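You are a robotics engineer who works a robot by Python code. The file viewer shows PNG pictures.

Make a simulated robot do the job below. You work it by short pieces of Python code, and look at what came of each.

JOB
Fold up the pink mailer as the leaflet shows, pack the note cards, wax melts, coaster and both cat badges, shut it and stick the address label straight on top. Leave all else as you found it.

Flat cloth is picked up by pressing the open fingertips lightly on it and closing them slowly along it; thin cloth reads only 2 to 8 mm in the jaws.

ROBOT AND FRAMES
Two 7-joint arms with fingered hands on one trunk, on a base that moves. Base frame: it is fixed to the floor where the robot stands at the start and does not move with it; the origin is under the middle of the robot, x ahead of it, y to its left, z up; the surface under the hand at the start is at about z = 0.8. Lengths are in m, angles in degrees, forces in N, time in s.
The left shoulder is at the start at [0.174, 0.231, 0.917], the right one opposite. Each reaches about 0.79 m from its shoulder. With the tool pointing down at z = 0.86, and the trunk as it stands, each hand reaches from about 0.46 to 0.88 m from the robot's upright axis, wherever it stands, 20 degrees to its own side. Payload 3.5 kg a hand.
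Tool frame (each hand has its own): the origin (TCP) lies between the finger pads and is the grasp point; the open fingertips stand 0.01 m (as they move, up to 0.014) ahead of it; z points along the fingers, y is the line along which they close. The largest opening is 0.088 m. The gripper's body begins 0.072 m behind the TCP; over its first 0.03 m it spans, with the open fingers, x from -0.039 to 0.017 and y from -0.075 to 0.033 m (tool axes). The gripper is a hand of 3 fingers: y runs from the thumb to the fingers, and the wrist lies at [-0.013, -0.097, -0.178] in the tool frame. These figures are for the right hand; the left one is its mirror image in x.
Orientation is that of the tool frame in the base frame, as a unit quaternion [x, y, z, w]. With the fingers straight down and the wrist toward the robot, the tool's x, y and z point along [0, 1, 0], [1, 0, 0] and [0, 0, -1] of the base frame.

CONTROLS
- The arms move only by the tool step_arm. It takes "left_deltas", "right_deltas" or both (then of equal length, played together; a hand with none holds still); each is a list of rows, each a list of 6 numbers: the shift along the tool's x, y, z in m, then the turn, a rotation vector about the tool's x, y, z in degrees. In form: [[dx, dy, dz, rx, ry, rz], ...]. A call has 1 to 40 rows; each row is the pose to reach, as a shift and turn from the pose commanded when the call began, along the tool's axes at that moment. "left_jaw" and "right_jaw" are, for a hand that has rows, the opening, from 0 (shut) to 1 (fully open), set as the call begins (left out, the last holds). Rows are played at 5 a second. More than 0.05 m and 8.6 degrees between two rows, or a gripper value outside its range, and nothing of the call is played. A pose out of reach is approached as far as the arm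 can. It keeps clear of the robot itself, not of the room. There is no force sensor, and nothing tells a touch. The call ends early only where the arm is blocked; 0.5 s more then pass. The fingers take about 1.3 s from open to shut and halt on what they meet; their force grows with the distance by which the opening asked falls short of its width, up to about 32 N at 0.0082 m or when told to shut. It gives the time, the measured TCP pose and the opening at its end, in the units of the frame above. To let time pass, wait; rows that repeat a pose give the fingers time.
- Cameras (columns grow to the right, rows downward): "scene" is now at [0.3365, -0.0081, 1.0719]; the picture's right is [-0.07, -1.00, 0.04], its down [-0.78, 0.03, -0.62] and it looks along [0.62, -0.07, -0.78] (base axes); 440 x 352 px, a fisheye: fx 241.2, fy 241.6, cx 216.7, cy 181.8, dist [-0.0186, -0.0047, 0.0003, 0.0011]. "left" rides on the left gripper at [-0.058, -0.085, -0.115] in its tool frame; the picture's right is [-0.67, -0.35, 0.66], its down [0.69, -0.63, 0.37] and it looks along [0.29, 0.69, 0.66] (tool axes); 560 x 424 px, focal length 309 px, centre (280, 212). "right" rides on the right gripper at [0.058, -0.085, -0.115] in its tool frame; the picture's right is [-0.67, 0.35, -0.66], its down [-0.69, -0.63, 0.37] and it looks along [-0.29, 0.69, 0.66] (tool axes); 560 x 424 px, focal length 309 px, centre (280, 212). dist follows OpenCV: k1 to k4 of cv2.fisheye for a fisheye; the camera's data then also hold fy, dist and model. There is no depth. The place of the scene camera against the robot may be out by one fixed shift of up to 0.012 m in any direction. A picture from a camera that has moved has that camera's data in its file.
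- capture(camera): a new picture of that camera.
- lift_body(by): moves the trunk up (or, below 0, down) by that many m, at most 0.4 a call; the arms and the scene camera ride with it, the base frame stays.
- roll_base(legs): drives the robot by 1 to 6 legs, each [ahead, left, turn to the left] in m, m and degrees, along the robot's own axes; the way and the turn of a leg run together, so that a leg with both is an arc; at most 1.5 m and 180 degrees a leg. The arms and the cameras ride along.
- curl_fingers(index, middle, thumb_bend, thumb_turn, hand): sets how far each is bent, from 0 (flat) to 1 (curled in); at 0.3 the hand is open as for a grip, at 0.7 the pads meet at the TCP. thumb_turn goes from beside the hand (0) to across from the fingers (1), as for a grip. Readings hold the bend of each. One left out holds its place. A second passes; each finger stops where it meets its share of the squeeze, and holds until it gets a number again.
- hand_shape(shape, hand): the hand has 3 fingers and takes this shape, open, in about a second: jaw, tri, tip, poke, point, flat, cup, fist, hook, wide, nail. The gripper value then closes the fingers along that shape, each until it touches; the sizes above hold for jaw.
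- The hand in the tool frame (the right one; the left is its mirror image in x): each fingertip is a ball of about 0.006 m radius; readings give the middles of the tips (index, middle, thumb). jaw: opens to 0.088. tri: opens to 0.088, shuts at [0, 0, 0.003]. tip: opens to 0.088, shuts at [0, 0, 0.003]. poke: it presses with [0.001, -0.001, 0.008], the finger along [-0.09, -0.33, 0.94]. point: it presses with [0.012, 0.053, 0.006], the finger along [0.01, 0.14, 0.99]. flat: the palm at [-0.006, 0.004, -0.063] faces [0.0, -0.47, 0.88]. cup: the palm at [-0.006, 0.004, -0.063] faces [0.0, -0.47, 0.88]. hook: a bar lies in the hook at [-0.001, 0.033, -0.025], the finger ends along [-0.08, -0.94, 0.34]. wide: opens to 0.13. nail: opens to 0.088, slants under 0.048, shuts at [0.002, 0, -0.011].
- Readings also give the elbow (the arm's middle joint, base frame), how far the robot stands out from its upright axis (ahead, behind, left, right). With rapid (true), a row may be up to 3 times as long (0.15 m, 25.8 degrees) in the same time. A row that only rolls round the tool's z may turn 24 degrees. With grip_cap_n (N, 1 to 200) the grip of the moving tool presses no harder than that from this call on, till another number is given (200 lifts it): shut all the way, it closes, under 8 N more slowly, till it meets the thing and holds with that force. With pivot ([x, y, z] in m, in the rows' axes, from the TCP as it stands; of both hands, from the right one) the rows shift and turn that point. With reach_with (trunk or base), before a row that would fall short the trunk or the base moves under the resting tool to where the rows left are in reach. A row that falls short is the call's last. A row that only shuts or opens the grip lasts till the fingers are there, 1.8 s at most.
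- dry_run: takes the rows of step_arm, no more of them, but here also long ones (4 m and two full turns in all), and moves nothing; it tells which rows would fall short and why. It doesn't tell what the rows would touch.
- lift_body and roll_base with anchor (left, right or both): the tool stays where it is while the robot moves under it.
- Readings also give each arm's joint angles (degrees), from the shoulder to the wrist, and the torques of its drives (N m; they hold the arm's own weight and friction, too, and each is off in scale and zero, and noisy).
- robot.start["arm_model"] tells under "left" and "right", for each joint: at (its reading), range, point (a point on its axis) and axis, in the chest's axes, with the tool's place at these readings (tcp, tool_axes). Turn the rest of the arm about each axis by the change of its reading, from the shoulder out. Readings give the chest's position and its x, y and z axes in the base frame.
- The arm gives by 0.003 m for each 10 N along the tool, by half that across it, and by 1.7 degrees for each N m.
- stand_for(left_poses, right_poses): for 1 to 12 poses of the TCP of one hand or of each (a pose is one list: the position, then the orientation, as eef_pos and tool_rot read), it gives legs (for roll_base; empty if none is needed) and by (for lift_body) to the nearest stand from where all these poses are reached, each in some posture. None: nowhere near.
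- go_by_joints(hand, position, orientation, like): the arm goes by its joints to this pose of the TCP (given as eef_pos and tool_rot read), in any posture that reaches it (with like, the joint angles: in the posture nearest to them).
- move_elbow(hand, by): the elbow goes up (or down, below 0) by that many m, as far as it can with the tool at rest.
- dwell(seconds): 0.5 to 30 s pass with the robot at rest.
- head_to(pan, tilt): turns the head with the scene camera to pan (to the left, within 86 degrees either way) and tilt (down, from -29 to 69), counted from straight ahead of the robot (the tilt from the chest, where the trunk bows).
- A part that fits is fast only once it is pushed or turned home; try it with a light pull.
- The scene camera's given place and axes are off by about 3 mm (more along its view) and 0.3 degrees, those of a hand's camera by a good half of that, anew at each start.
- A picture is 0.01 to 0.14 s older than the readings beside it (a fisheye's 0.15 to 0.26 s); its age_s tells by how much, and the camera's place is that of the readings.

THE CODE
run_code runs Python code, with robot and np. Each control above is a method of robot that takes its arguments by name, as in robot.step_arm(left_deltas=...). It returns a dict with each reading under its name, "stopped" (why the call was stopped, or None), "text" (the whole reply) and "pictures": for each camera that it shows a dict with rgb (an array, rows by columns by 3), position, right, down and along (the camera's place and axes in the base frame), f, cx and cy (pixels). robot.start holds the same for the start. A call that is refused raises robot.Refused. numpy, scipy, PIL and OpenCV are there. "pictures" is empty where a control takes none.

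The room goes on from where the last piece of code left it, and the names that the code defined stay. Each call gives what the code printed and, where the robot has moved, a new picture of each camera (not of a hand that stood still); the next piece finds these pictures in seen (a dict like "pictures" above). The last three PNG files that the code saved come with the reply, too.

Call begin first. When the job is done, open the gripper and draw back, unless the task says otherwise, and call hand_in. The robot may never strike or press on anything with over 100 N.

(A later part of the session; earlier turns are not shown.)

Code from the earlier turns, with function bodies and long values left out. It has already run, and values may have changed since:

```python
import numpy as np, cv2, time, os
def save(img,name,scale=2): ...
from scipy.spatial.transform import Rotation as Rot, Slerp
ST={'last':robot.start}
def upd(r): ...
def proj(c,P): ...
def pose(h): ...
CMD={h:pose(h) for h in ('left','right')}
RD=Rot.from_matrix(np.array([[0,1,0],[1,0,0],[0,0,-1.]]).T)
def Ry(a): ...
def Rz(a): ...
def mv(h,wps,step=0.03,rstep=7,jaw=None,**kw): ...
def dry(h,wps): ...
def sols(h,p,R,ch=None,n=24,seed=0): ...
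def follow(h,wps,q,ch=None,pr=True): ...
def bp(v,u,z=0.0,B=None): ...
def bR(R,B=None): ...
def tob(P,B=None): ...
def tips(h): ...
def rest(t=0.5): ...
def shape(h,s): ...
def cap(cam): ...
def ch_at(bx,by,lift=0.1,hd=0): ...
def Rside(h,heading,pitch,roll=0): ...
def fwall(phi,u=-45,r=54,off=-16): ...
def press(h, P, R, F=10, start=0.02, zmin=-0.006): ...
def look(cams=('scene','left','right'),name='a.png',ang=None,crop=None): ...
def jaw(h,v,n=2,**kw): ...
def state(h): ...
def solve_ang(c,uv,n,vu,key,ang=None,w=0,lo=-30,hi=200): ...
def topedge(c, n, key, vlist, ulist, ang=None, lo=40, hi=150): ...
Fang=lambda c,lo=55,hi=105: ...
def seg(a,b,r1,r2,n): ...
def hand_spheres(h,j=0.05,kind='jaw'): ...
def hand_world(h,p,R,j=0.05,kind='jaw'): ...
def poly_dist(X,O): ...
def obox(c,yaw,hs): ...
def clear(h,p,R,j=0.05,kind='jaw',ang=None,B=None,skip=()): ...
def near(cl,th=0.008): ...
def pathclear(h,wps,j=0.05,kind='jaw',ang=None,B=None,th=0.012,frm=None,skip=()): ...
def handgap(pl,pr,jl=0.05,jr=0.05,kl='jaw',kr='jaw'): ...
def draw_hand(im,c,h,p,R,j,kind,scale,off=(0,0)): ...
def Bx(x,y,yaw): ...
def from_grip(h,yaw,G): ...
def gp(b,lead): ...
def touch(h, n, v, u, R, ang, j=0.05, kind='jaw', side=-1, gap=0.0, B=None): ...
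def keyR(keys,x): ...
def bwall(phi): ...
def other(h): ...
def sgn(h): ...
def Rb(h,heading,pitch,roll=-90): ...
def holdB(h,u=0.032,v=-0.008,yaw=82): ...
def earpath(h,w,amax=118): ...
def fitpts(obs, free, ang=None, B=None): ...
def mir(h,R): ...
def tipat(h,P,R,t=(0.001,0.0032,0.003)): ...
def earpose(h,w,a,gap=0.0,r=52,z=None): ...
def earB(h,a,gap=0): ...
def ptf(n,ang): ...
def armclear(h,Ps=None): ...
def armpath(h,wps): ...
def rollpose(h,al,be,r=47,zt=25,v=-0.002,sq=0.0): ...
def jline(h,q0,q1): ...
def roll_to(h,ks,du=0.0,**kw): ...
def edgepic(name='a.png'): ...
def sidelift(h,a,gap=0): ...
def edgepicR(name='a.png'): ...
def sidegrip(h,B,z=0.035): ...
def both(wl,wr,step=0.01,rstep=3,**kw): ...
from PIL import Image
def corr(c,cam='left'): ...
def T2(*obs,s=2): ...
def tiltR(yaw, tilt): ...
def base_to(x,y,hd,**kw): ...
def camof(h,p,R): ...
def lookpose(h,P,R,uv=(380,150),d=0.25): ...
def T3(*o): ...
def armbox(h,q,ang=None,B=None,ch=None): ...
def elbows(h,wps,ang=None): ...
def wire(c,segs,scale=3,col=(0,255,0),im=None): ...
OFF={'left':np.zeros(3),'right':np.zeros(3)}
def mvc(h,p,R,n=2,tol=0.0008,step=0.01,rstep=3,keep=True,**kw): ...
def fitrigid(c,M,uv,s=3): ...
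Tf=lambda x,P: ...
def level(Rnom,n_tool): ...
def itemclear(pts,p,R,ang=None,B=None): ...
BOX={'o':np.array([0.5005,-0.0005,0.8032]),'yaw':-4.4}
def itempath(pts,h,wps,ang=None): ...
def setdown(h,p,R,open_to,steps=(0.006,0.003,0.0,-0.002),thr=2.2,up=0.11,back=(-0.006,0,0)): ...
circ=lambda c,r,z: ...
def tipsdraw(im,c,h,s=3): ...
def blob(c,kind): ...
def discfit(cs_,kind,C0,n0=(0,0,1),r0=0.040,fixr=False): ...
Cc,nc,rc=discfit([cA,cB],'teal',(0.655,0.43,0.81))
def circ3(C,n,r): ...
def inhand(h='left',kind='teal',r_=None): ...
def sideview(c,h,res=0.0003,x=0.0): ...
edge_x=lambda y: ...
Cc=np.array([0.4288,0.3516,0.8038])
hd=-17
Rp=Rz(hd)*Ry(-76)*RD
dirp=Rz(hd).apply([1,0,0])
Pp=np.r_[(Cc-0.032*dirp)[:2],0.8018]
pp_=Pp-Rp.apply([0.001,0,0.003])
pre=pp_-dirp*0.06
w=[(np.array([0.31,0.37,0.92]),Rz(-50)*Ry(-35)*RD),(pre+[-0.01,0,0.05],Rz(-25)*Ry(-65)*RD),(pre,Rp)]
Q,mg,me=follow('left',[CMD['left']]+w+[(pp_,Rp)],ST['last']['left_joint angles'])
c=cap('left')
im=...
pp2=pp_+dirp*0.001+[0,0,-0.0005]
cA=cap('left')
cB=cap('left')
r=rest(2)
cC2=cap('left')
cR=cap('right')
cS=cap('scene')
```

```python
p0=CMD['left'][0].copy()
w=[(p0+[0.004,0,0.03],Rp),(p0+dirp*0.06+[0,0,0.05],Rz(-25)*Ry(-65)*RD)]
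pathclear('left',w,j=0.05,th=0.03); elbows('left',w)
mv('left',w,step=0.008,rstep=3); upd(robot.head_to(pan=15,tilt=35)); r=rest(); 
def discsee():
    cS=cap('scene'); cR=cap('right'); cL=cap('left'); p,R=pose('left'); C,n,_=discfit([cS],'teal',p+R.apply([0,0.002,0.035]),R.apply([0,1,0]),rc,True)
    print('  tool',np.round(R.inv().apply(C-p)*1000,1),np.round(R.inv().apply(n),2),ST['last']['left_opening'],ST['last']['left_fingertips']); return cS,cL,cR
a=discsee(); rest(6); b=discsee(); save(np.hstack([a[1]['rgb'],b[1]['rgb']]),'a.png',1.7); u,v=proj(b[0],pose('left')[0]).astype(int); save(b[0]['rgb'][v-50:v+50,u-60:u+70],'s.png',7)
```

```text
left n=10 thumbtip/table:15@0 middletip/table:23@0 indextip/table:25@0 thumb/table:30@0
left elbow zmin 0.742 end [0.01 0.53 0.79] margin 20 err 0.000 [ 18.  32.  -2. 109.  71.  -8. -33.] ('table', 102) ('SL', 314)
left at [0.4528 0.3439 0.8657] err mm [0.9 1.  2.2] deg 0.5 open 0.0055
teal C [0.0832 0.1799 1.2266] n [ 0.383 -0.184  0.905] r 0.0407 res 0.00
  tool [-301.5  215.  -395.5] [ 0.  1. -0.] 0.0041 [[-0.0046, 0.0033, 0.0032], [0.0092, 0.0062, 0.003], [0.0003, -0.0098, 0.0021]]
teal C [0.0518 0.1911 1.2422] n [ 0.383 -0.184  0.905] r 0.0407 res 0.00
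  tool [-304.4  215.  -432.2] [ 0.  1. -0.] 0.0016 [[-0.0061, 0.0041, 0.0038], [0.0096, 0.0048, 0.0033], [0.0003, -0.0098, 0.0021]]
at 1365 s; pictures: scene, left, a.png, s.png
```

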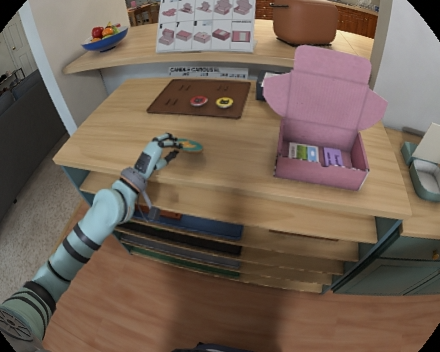

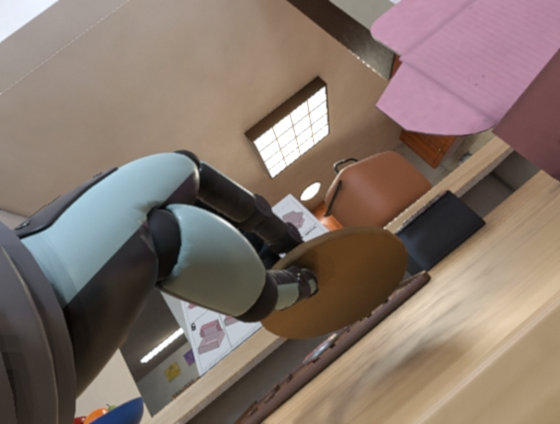

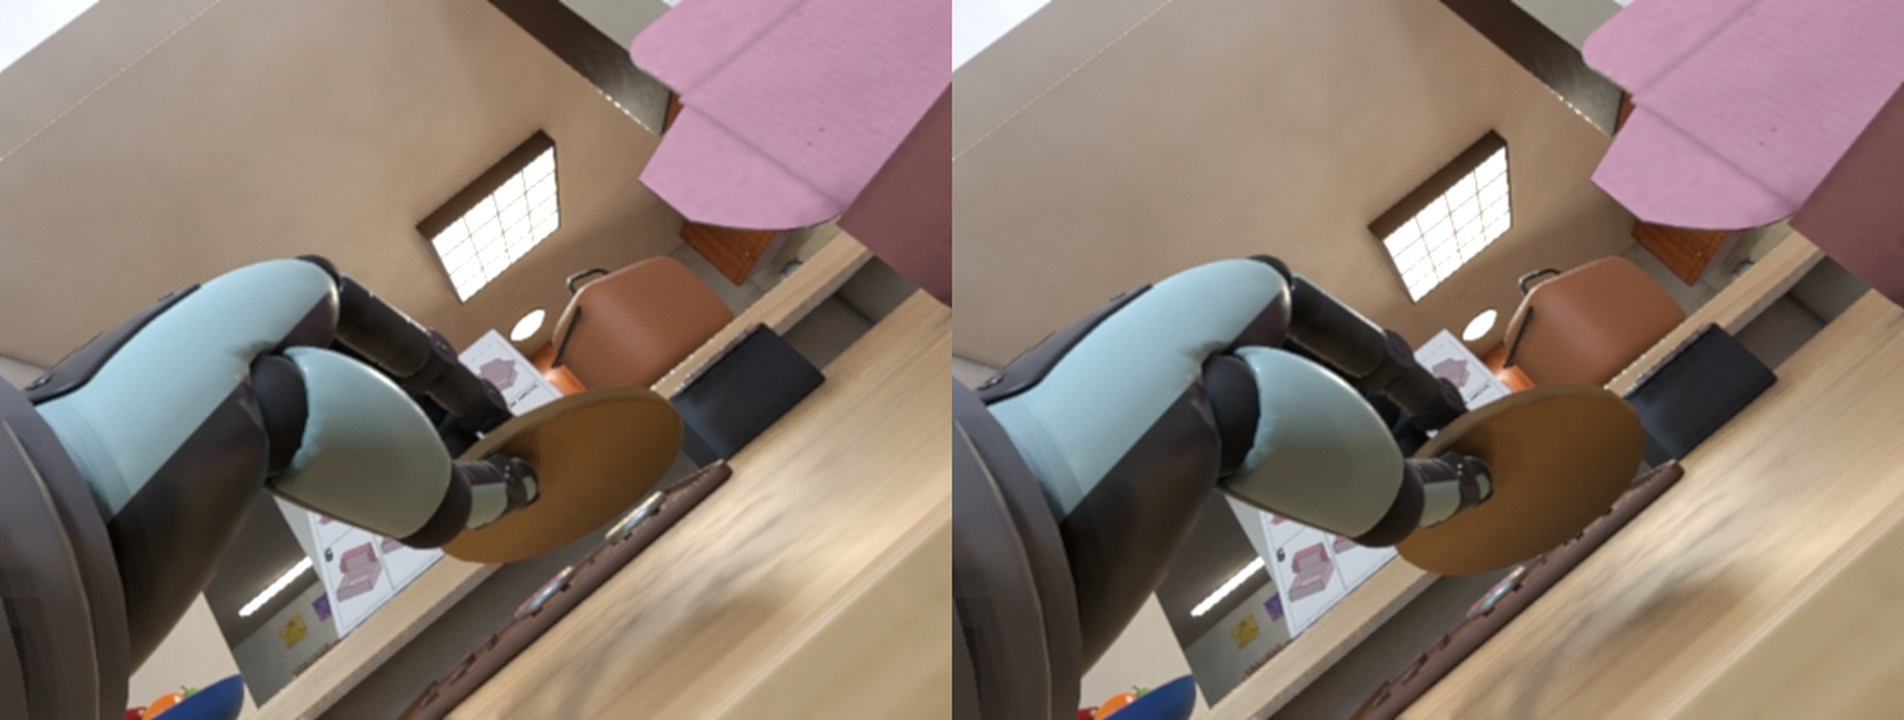

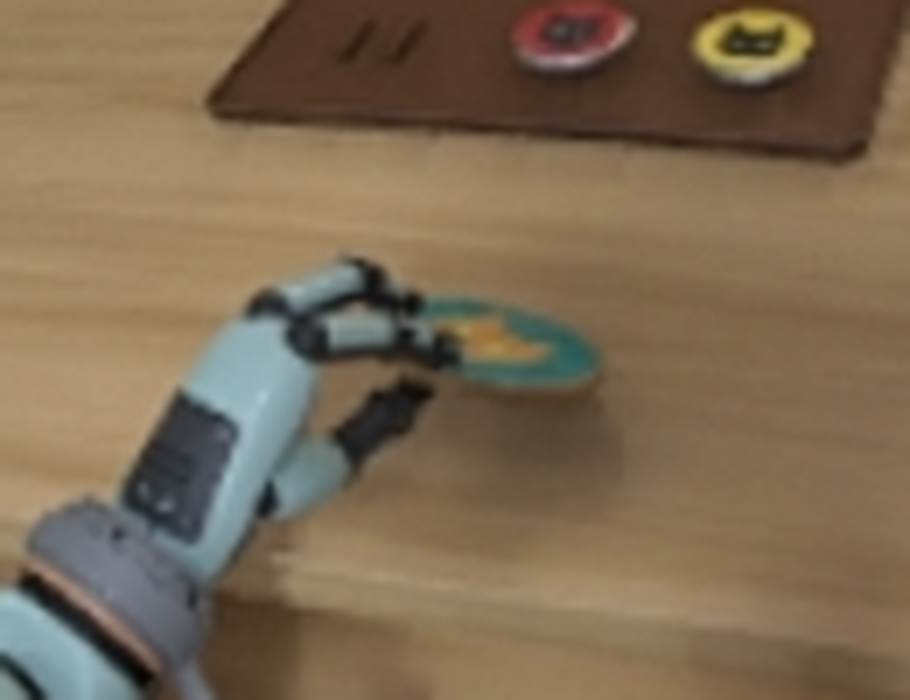

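```python
save(np.hstack([a[1]['rgb'][200:360,240:430],b[1]['rgb'][200:360,240:430]]),'a.png',5)
def corkpts(c,roi=(240,200,440,380)):
    im=cv2.resize(c['rgb'],None,fx=3,fy=3,interpolation=cv2.INTER_CUBIC).astype(float); r,g,bb=im[...,0],im[...,1],im[...,2]
    m=((g>1.55*bb)&(r>1.25*g)&(r<1.75*g)&(r>50)&(r<150)).astype(np.uint8); M=np.zeros_like(m); M[roi[1]*3:roi[3]*3,roi[0]*3:roi[2]*3]=1; m*=M
    return m
Image.fromarray((np.hstack([corkpts(x[1])[600:1080,720:1290] for x in (a,b)])*255).astype(np.uint8)).save('b.png')
```

```text
at 1365 s; pictures: a.png, b.png
```

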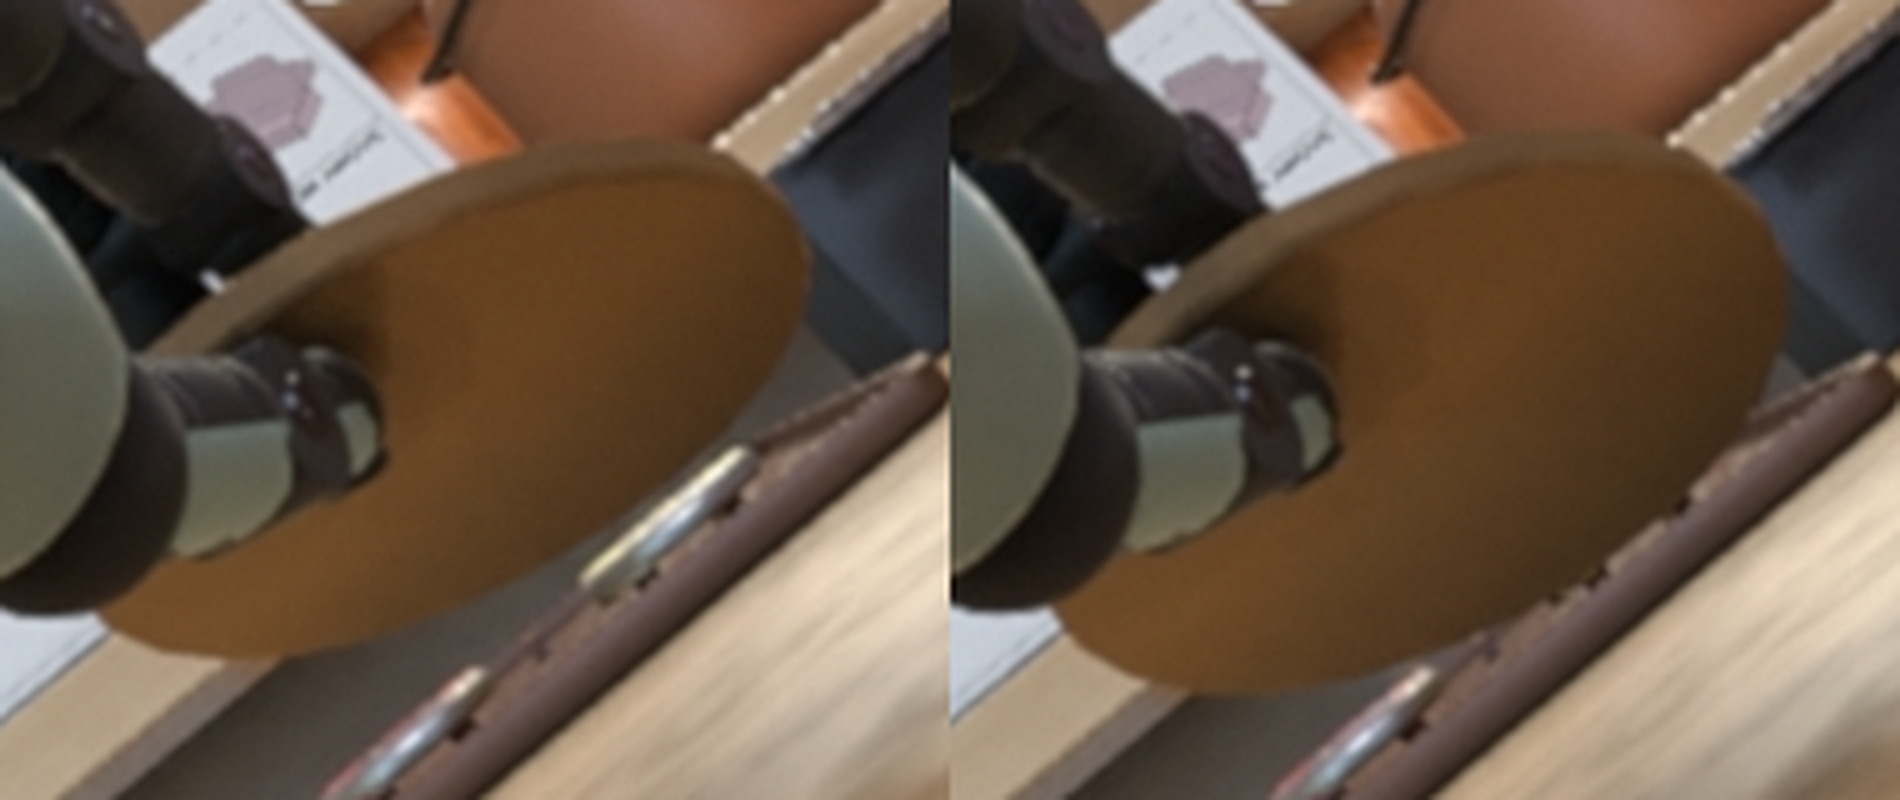

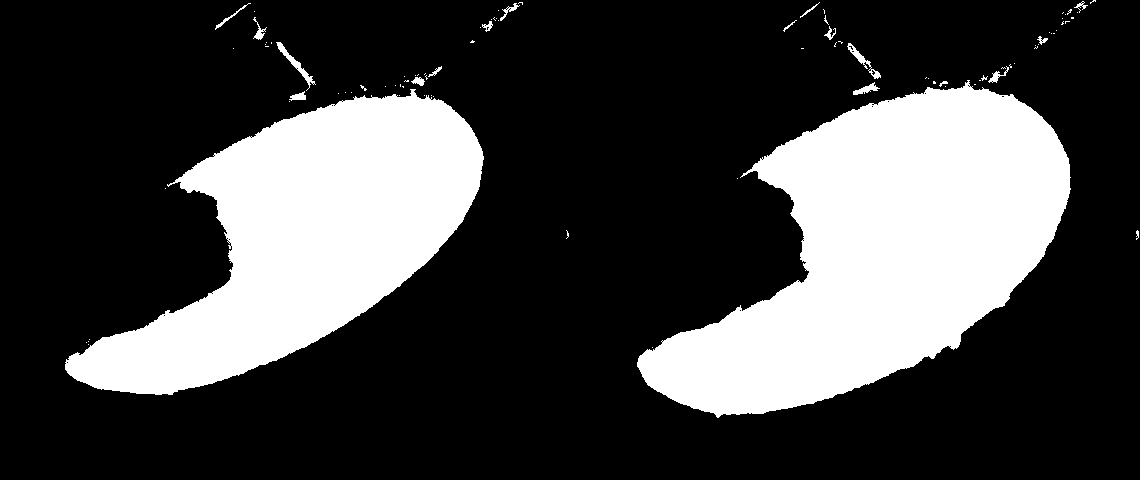

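```python
_blob0=blob
def blob(c,kind):
    if kind!='cork': return _blob0(c,kind)
    m=cv2.morphologyEx(corkpts(c),cv2.MORPH_OPEN,np.ones((9,9),np.uint8))
    cs_,_=cv2.findContours(m,cv2.RETR_EXTERNAL,cv2.CHAIN_APPROX_NONE); pts=max(cs_,key=cv2.contourArea)[:,0]; hull=cv2.convexHull(pts)
    d=np.array([abs(cv2.pointPolygonTest(hull,(float(x),float(y)),True)) for x,y in pts]); return (pts[d<2.5][::4]+.5)/3-.5
def corkfit(c):
    p=np.array(c['st']['left_eef_pos']); R=Rot.from_quat(c['st']['left_tool_rot'])
    C,n,_=discfit([c],'cork',p+R.apply([0,-0.005,0.035]),R.apply([0,1,0.1]),0.044,True)
    Ct=R.inv().apply(C-p); nt=R.inv().apply(n); d=np.array([0,-0.003,0.002])-Ct; d-=nt*(d@nt)
    print('  tool',np.round(Ct*1000,1),np.round(nt,2),'depth %.1f'%((0.044-np.linalg.norm(d))*1000)); return Ct,nt
corkfit(a[1]); Ct,nt=corkfit(b[1])
```

```text
cork C [0.4803 0.3343 0.8481] n [ 0.336 -0.192  0.922] r 0.0440 res 0.24
  tool [ 2.7 -3.7 33.9] [-0.03  1.   -0.04] depth 12.1
cork C [0.4783 0.3339 0.8454] n [ 0.425 -0.196  0.884] r 0.0440 res 0.29
  tool [ 1.5 -6.8 33.5] [0.01 1.   0.05] depth 12.3
at 1365 s; pictures: none, as the robot has not moved
```

```python
print(ST['last']['left_joint angles'],ST['last']['left_elbow'])
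e1=np.cross(nt,[0,0,1]); e1/=np.linalg.norm(e1); e2=np.cross(e1,nt)
COA=np.array([Ct+0.044*(np.cos(t)*e1+np.sin(t)*e2)+k*nt for t in np.linspace(0,2*np.pi,9)[:-1] for k in (0.0,)])
def Rin(pitch,hd=-85): return bR(Rz(hd)*Ry(pitch-90)*RD)
Lw=np.array([0.006,-0.016,0.0095])  # lower edge, box frame
def arcP(th,rad,hd=-85): 
    d=Rz(hd).apply([-1,0,0]); return bp(*(Lw+rad*(np.cos(np.radians(th))*d+np.sin(np.radians(th))*np.array([0,0,1]))))
for pitch,th in ((55,58),(55,48),(55,40),(50,40),(60,40)):
    R=Rin(pitch); p=arcP(th,0.0757)-R.apply([0.001,-0.002,0.002]); print(pitch,th,np.round(p,3),itemclear(COA,p,R),near(clear('left',p,R,0.05),0.02))
R55=Rin(55); pA=arcP(58,0.0757)-R55.apply([0.001,-0.002,0.002])
w=[(np.array([0.47,0.33,0.93]),Rz(-45)*Ry(-50)*RD),(np.array([0.48,0.27,0.98]),R55),(pA+[-0.005,0,0.10],R55)]
pathclear('left',w+[(pA,R55)],j=0.05,th=0.03); elbows('left',w+[(pA,R55)]); itempath(COA,'left',w+[(pA,R55)]); print(dry('left',w+[(pA,R55)]))
for bx,by in ((-0.1,0.15),(-0.05,0.15),(0.0,0.15)):
    s=[o for o in sols('left',pA,R55,ch_at(bx,by,0.11,-4),n=12) if o[0][5]<0]; print(bx,by,[(np.round(q).astype(int).tolist(),round(m),np.round(e,2).tolist()) for q,m,e in s[:2]])
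```

```text
[18.8, 43.1, -9.9, 110.0, 119.7, 6.5, -81.1] [0.0198, 0.5685, 0.8226]
55 58 [0.504 0.023 0.88 ] v -40..48 u -13..33 z 8..82 
55 48 [0.504 0.033 0.872] v -41..47 u -3..44 z 0..74 
55 40 [0.504 0.041 0.864] v -41..46 u 4..51 z -8..67 thumb/sL:12 thumb/IL:12 thumb/SL:17
50 40 [0.504 0.041 0.864] v -41..47 u -1..52 z -4..66 thumb/sL:8 thumb/IL:8 thumb/SL:12
60 40 [0.504 0.04  0.864] v -41..46 u 10..50 z -11..68 thumb/sL:16 thumb/IL:16
left n=56 
left elbow zmin 0.819 end [0.24 0.29 0.98] margin 22 err 0.000 [ 88.   5.   9.  24. 100. -88. -55.] ('table', 102) ('wL', 41)
item (np.float64(0.0079), 'base', 55)
every row is in reach
left fingertips at the last pose, as now bent (base frame): [[0.499, 0.018, 0.878], [0.515, 0.017, 0.88], [0.505, 0.029, 0.873]]
-0.1 0.15 [([69, 10, -13, 67, 105, -82, -32], 33, [0.28, 0.34, 0.88]), ([114, 34, -117, 68, -127, -45, -106], 30, [0.33, 0.38, 1.1])]
-0.05 0.15 [([63, 16, -22, 83, 104, -74, -24], 39, [0.32, 0.38, 0.86]), ([115, 40, -115, 84, -125, -34, -119], 32, [0.38, 0.41, 1.12])]
0.0 0.15 [([60, 24, -31, 97, 101, -63, -17], 47, [0.36, 0.42, 0.86]), ([112, 45, -107, 98, -124, -21, -131], 40, [0.42, 0.44, 1.11])]
at 1365 s; pictures: scene
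```

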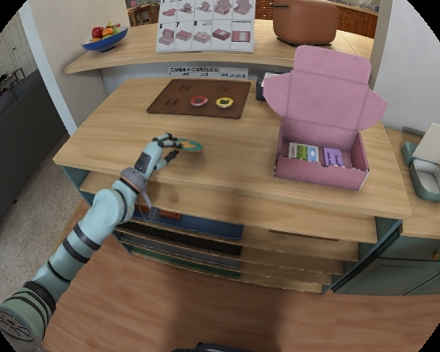

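```python
mv('left',[(np.array([0.46,0.33,0.93]),Rz(-45)*Ry(-50)*RD),(np.array([0.44,0.30,0.965]),Rin(55,-70))],step=0.02,rstep=6); r=rest(); print(r['left_joint angles'],r['left_elbow'])
base_to(-0.10,0.15,-3.9)
w=[(np.array([0.49,0.24,0.985]),R55),(pA+[-0.005,0,0.095],R55)]
pathclear('left',w+[(pA,R55)],j=0.05,th=0.03); elbows('left',w+[(pA,R55)]); itempath(COA,'left',w)
mv('left',w,step=0.02,rstep=5); r=rest(); print(r['left_joint angles'],r['left_elbow'],r['left_opening'])
upd(robot.head_to(pan=-10,tilt=35)); rest(); cs=look(('left','right')); Ct,nt=corkfit(cs[0]); cS=cap('scene'); save(cS['rgb'][70:230,110:320],'s.png',5)
```

```text
left at [0.4393 0.3016 0.9645] err mm [-0.7  1.6 -0.5] deg 0.3 open 0.003
[59.4, 69.0, -28.3, 90.1, 148.4, -61.7, -39.2] [0.1475, 0.6036, 0.9942]
base [-0.0994, 0.146, -4.3] L [0.5066, 0.3014, 0.9644] R [0.2333, -0.2991, 1.0438] stands [0.617, 0.248, 0.551, 0.565]
left n=39 
left elbow zmin 0.884 end [0.27 0.33 0.88] margin 27 err 0.000 [ 68.   9. -10.  65. 104. -84. -33.] ('table', 55) ('wL', 41)
item (np.float64(0.0338), 'lid', 28)
left at [0.4955 0.0233 0.9736] err mm [-3.3  0.6 -1.1] deg 0.2 open 0.0015
[83.0, 31.5, -40.5, 74.1, 126.9, -60.2, -29.0] [0.3208, 0.41, 0.9805] 0.0015
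cork C [0.4992 0.0055 0.941 ] n [ 0.019 -0.843  0.538] r 0.0440 res 0.14
  tool [ 3.3 -4.2 36.8] [0.01 1.   0.05] depth 9.0
at 1376 s; pictures: scene, right, left, a.png, s.png
```

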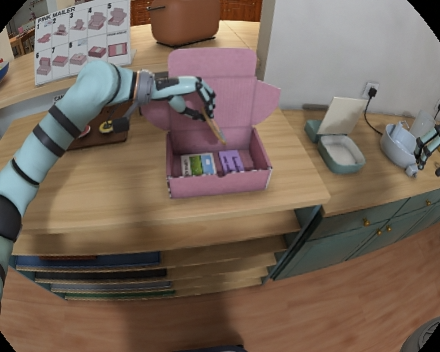

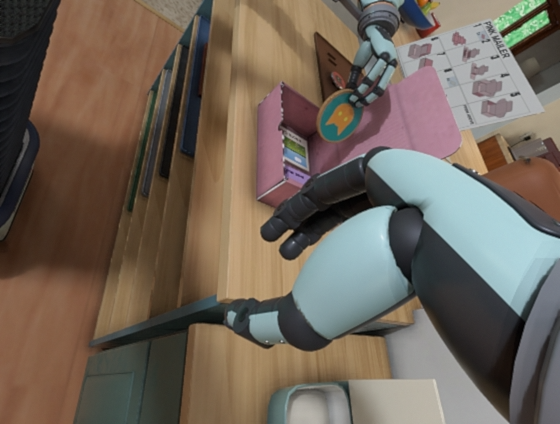

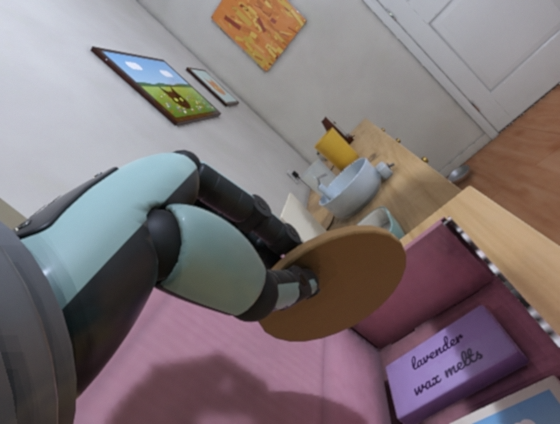

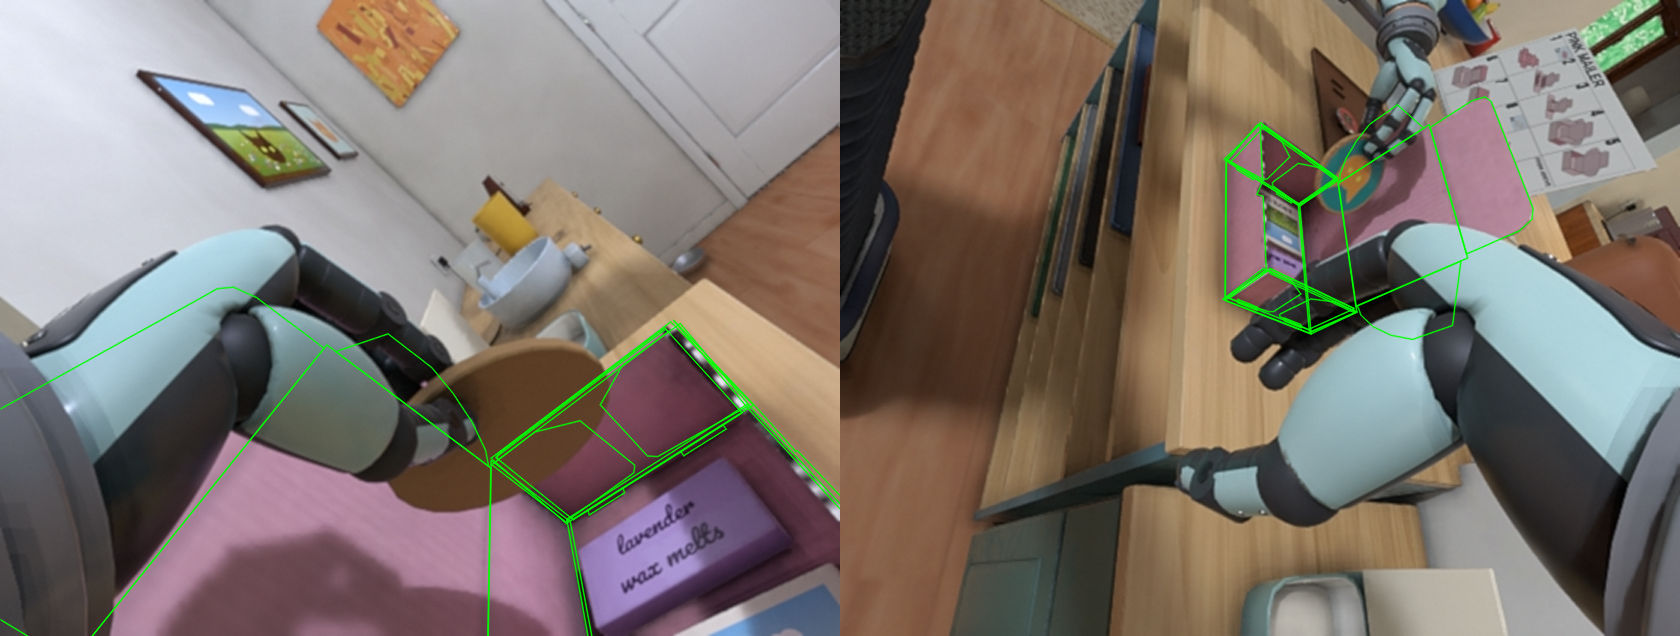

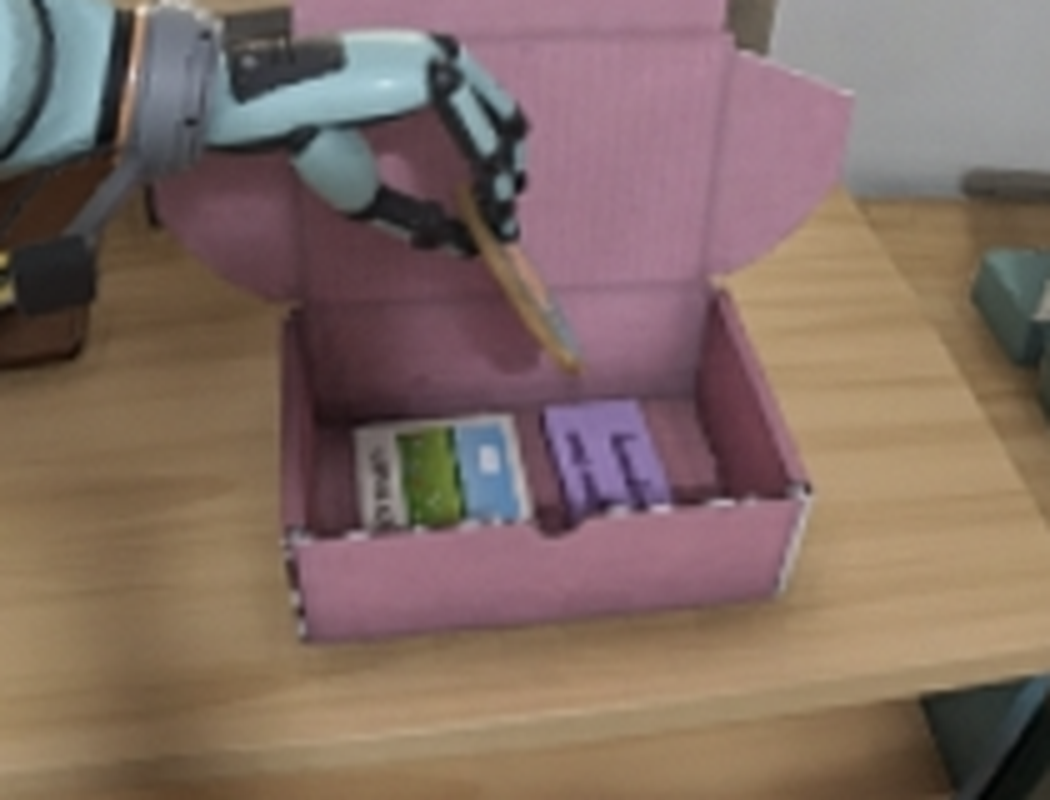

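```python
Lw=np.array([0.006,-0.014,0.002]); tp=np.array([0.001,-0.002,0.002])
R58=Rin(57)
A1=(arcP(59,0.077)-R58.apply(tp),R58); A2=(arcP(42,0.077)-R58.apply(tp),R58)
R68=Rin(68); thumb=lambda j:np.array([0,-(0.006+0.044*j),0.002])
def thumbat(th,rad,R,j):
    d=Rz(-85).apply([-1,0,0]); n=-np.sin(np.radians(th))*d+np.cos(np.radians(th))*np.array([0,0,1]); return (arcP(th,rad)-Rz(BOX['yaw']).apply(n)*0.008-R.apply(thumb(j)),R)
B1=thumbat(40,0.078,R58,0.3); C1=thumbat(25,0.080,R68,0.3); D1=(C1[0]+Rz(BOX['yaw']).apply([0,0.012,0.0]),Rin(74))
for nm,(p,R),j in (('A1',A1,.05),('A2',A2,.05),('B1',B1,.3),('C1',C1,.3),('D1',D1,.3)): print(nm,np.round(tob(p)*1000),near(clear('left',p,R,j),0.02))
mv('left',[(A1[0]+[0,0,0.012],R58)],step=0.012); r=rest(); print(r['left_elbow'],r['left_opening']); cA=cap('left'); corkfit(cA)
OFF['left']=np.zeros(3); mvc('left',*A1,n=1,step=0.004); cB=cap('left'); Ct,nt=corkfit(cB); cS=cap('scene'); save(cS['rgb'][70:230,110:320],'s.png',5)
p,R=pose('left'); e1=np.cross(nt,[0,0,1]); e1/=np.linalg.norm(e1); e2=np.cross(e1,nt); print(itemclear(np.array([Ct+0.044*(np.cos(t)*e1+np.sin(t)*e2) for t in np.linspace(0,2*np.pi,33)]),p,R))
```

```text
A1 [ 2. 25. 71.] 
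A2 [ 0. 42. 56.] thumb/sL:10 thumb/IL:10 thumb/SL:15
B1 [ 2. 36. 58.] thumb/sL:14 thumb/IL:14 thumb/SL:19
C1 [ 1. 45. 38.] thumb/IL:6 thumb/sL:6 thumb/SL:12 thumb/eFL:16 thumb/eBL:17
D1 [ 1. 57. 38.] thumb/IL:0 thumb/sL:0 thumb/SL:6 thumb/eFL:11 thumb/eBL:13 thumbtip/IL:16
left at [0.5033 0.0237 0.8869] err mm [-0.7 -0.4  0.9] deg 0.2 open 0.0033
[0.3007, 0.4005, 0.9406] 0.0028
cork C [0.4885 0.156  0.9273] n [ 0.005 -0.889  0.458] r 0.0440 res 0.00
  tool [ -13.9  -89.  -106. ] [0.  1.  0.1] depth -55.9
left at [0.5054 0.0245 0.8733] err [ 1.4  0.4 -0.7] off [ 1.   1.2 -0.7] deg 0.3
cork C [0.4702 0.1433 0.8911] n [ 0.005 -0.888  0.461] r 0.0440 res 0.00
  tool [-34.2 -89.9 -80.1] [0.  1.  0.1] depth -36.7
v -85..3 u 121..162 z 49..127
at 1382 s; pictures: scene, left, s.png
```

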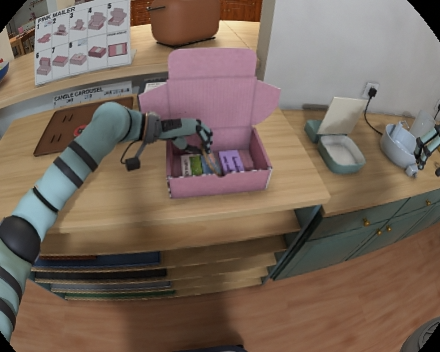

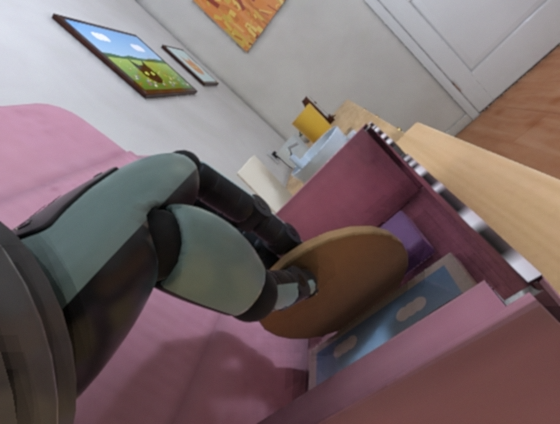

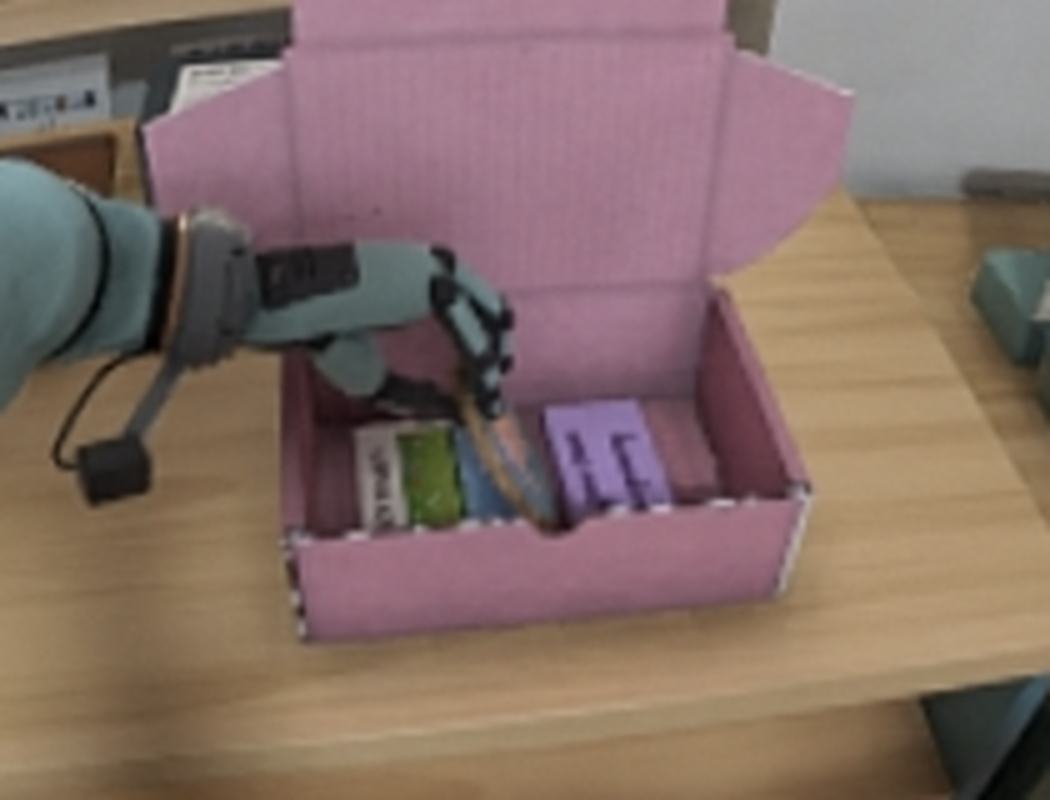

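```python
R88=Rin(88); C1=thumbat(27,0.081,Rin(72),0.3)
D1=(bp(0.0,0.083,0.036)-R88.apply(thumb(0.3)),R88)
print(np.round(tob(C1[0]+C1[1].apply(thumb(0.3)))*1000),near(clear('left',*C1,0.3),0.02),'|',near(clear('left',*D1,0.3),0.02))
mv('left',[(arcP(50,0.077)-R58.apply(tp),R58),A2],step=0.004,quiet=True); rest(); s1=cap('scene')
mv('left',[B1],step=0.002,jaw=0.3,quiet=True); rest(); s2=cap('scene')
mv('left',[thumbat(33,0.079,Rin(65),0.3),C1],step=0.004,rstep=2,quiet=True); rest(); s3=cap('scene')
pathclear('left',[D1],j=0.3,th=0.01)
save(np.hstack([s['rgb'][100:205,140:280] for s in (s1,s2,s3)]),'s.png',4.5)
```

```text
[-1. 62. 32.] thumb/sL:11 thumb/IL:11 thumb/SL:17 | thumb/sL:5 thumb/IL:5 thumbtip/IL:10 thumb/SL:10 thumb/eFL:13 thumb/eBL:13 thumbtip/eBL:15 thumbtip/eFL:15 thumbtip/SL:16
left n=4 thumb/sL:5@3 thumb/IL:5@3
at 1388 s; pictures: scene, left, s.png
```

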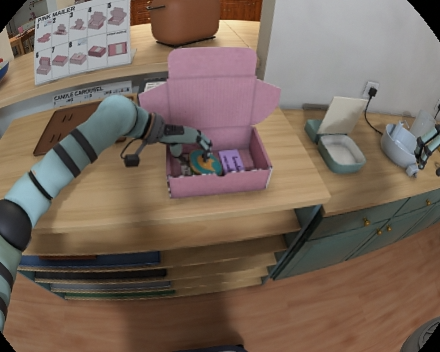

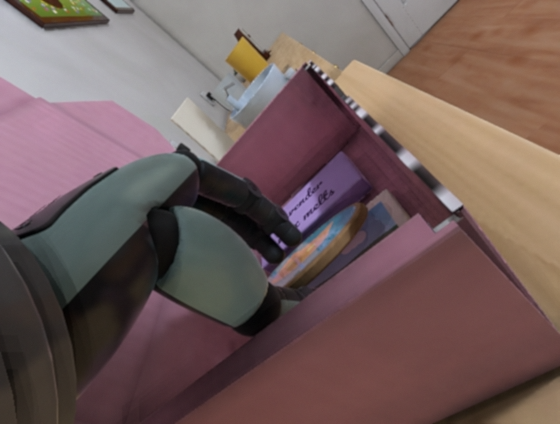

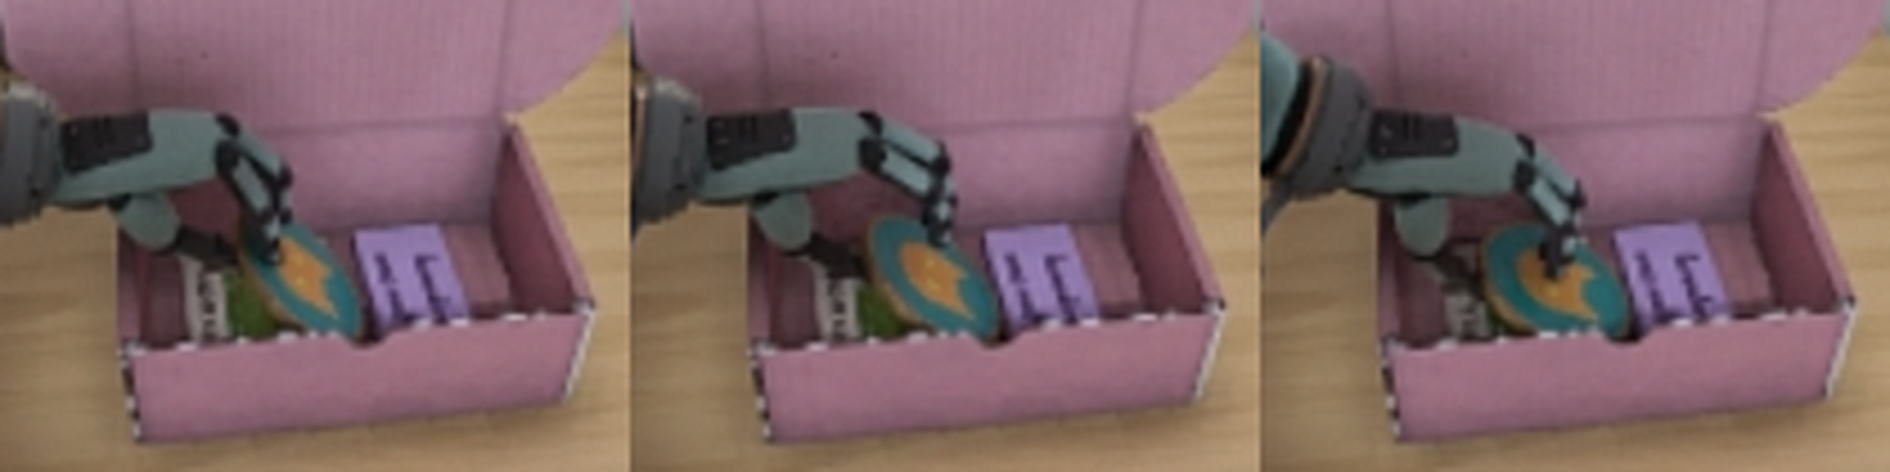

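```python
mv('left',[D1],step=0.003,rstep=2.5,quiet=True); rest(); s1=cap('scene')
mv('left',[(D1[0]+[0,-0.003,0.03],R88),(D1[0]+[-0.01,-0.01,0.09],R88)],step=0.01,quiet=True); rest(); s2=cap('scene'); cs=look(('left','right'))
save(np.hstack([s['rgb'][100:205,140:280] for s in (s1,s2)]),'s.png',6)
C,n,_=discfit([cs[0]],'teal',bp(0,0.03,0.013),(0,0,1),rc,True); print(np.round(tob(C)*1000))
```

```text
teal C [0.5106 0.0268 0.8129] n [0.008 0.004 1.   ] r 0.0407 res 0.09
[ 8. 28. 10.]
at 1393 s; pictures: scene, left, a.png, s.png
```

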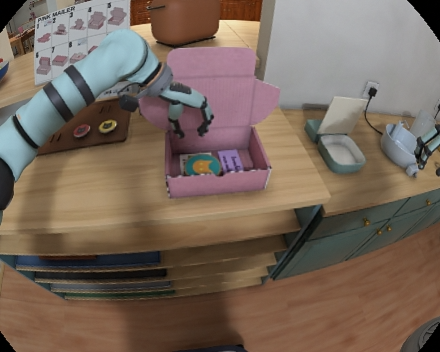

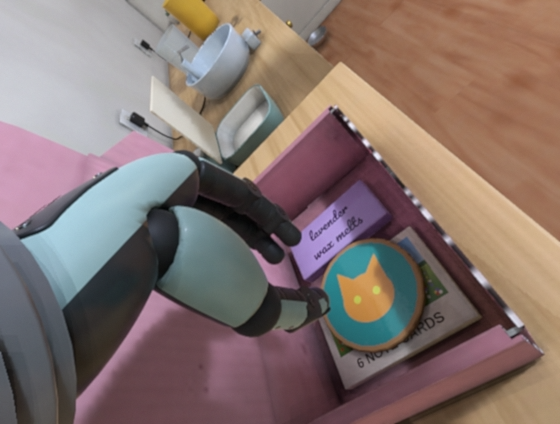

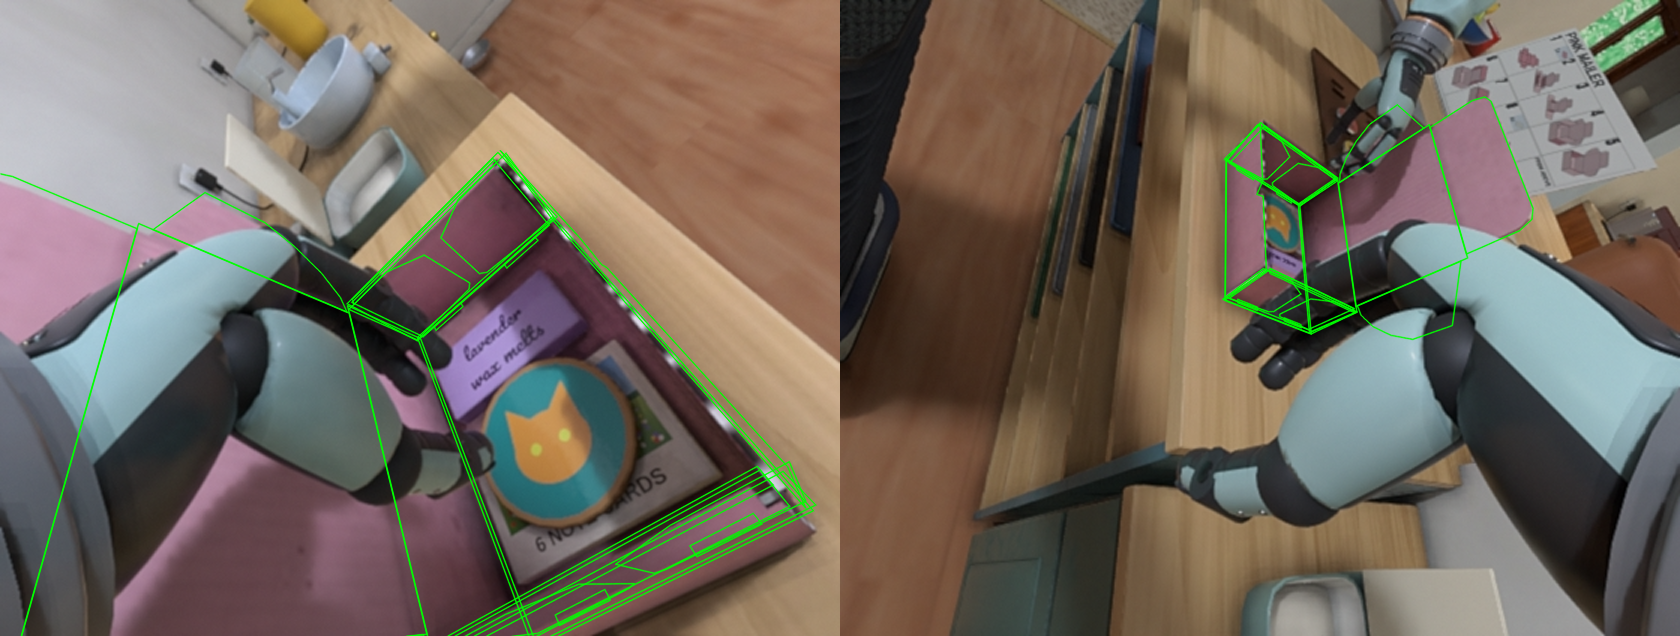

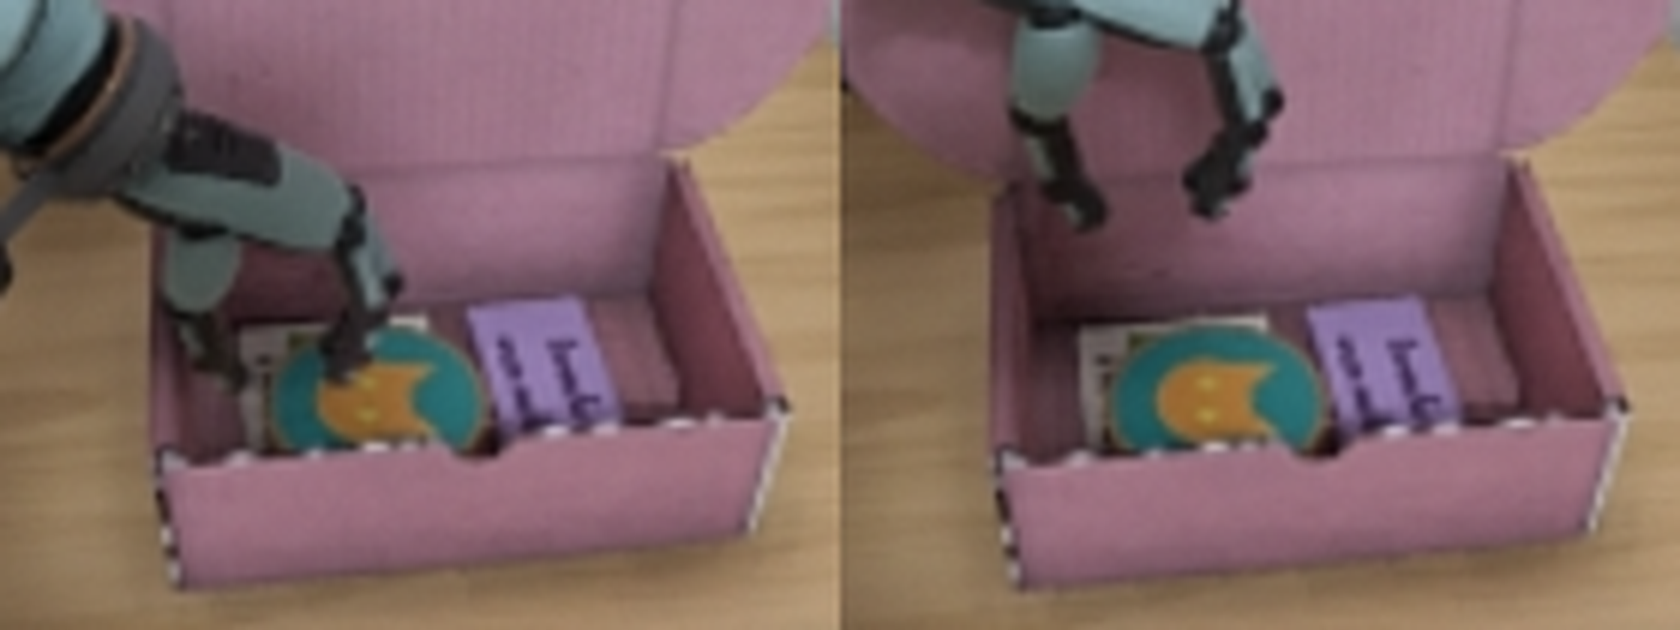

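```python
Rb_=Rz(-55)*RD
w=[(np.array([0.48,0.20,0.95]),R88),(np.array([0.52,0.33,0.93]),Rb_)]
pathclear('left',w,j=0.3,th=0.03); mv('left',w,step=0.025,rstep=6,quiet=True)
base_to(0.05,0.20,-4.0); upd(robot.head_to(pan=5,tilt=32))
shape('left','jaw'); jaw('left',0.82,n=4,grip_cap_n=12)
RED=np.array([0.7435,0.3700,0.818]); YEL=np.array([0.7375,0.2798,0.818])
w=[(RED+[-0.02,0.02,0.08],Rb_)]; elbows('left',w+[(RED,Rb_)]); mv('left',w,step=0.025); rest(); cA=cap('left')
OFF['left']=np.zeros(3); mvc('left',RED+[0,0,0.022],Rb_,n=1); cB=cap('left')
def blob(c,kind):
    if kind in('teal',): return _blob0(c,kind)
    im=cv2.resize(c['rgb'],None,fx=3,fy=3,interpolation=cv2.INTER_CUBIC).astype(float); r,g,b=im[...,0],im[...,1],im[...,2]
    m={'red':(r>2.3*g)&(r>2.3*b)&(r>80),'yellow':(r>2.3*b)&(g>2.1*b)&(r>110)&(g>0.76*r)}[kind].astype(np.uint8)
    m=cv2.morphologyEx(m,cv2.MORPH_OPEN,np.ones((5,5),np.uint8))
    cs_,_=cv2.findContours(m,cv2.RETR_EXTERNAL,cv2.CHAIN_APPROX_NONE); big=max(cv2.contourArea(k) for k in cs_)
    pts=np.vstack([k[:,0] for k in cs_ if cv2.contourArea(k)>0.15*big]); hull=cv2.convexHull(pts)
    d=np.array([abs(cv2.pointPolygonTest(hull,(float(x),float(y)),True)) for x,y in pts]); pts=pts[(d<2.5)&(pts[:,1]>4)&(pts[:,0]<1675)][::3]
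    return (pts+.5)/3-.5
Cr,nr,rr=discfit([cA,cB],'red',RED,r0=0.027); Cy,ny,ry=discfit([cA,cB],'yellow',YEL,r0=0.027)
for c in (cA,cB): discfit([c],'red',RED,r0=0.0272,fixr=True); discfit([c],'yellow',YEL,r0=0.0272,fixr=True)
up=np.array([0,0,1.]); Image.fromarray(tipsdraw(wire(cB,[circ3(RED,up,0.028),circ3(RED-0.005*up,up,0.028),circ3(YEL,up,0.028)]),cB,'left')).save('a.png')
```

```text
left n=29 
base [0.0477, 0.2036, -4.5] L [0.6708, 0.3821, 0.9316] R [0.382, -0.2459, 1.0446] stands [0.65, 0.262, 0.53, 0.566]
left jaw [0.31, 0.3, 0.35, 0.97] [[-0.0054, 0.0502, 0.0021], [0.0096, 0.0503, 0.0038], [-0.0002, -0.05, 0.0004]]
left elbow zmin 0.964 end [0.43 0.56 0.96] margin 45 err 0.000 [ 71.  47. -36.  64. 104. -79.  -9.] ('tray', 104) ('wL', 267)
left at [0.7226 0.3906 0.899 ] err mm [-0.9  0.6  1. ] deg 0.4 open 0.0707
left at [0.7429 0.3691 0.8414] err [-0.6 -0.9  1.4] off [ 0.5 -1.   1.1] deg 0.3
red C [0.7438 0.3699 0.8211] n [ 0.02 -0.01  1.  ] r 0.0265 res 0.29
yellow C [0.7372 0.2807 0.8219] n [-0.001  0.019  1.   ] r 0.0260 res 0.18
red C [0.7487 0.3679 0.8133] n [0.02  0.007 1.   ] r 0.0272 res 0.12
yellow C [0.7428 0.2737 0.8127] n [0.003 0.025 1.   ] r 0.0272 res 0.13
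red C [0.7474 0.3678 0.8156] n [-0.001  0.007  1.   ] r 0.0272 res 0.17
yellow C [0.7416 0.274  0.8149] n [-0.004  0.021  1.   ] r 0.0272 res 0.12
at 1408 s; pictures: scene, right, left, a.png
```

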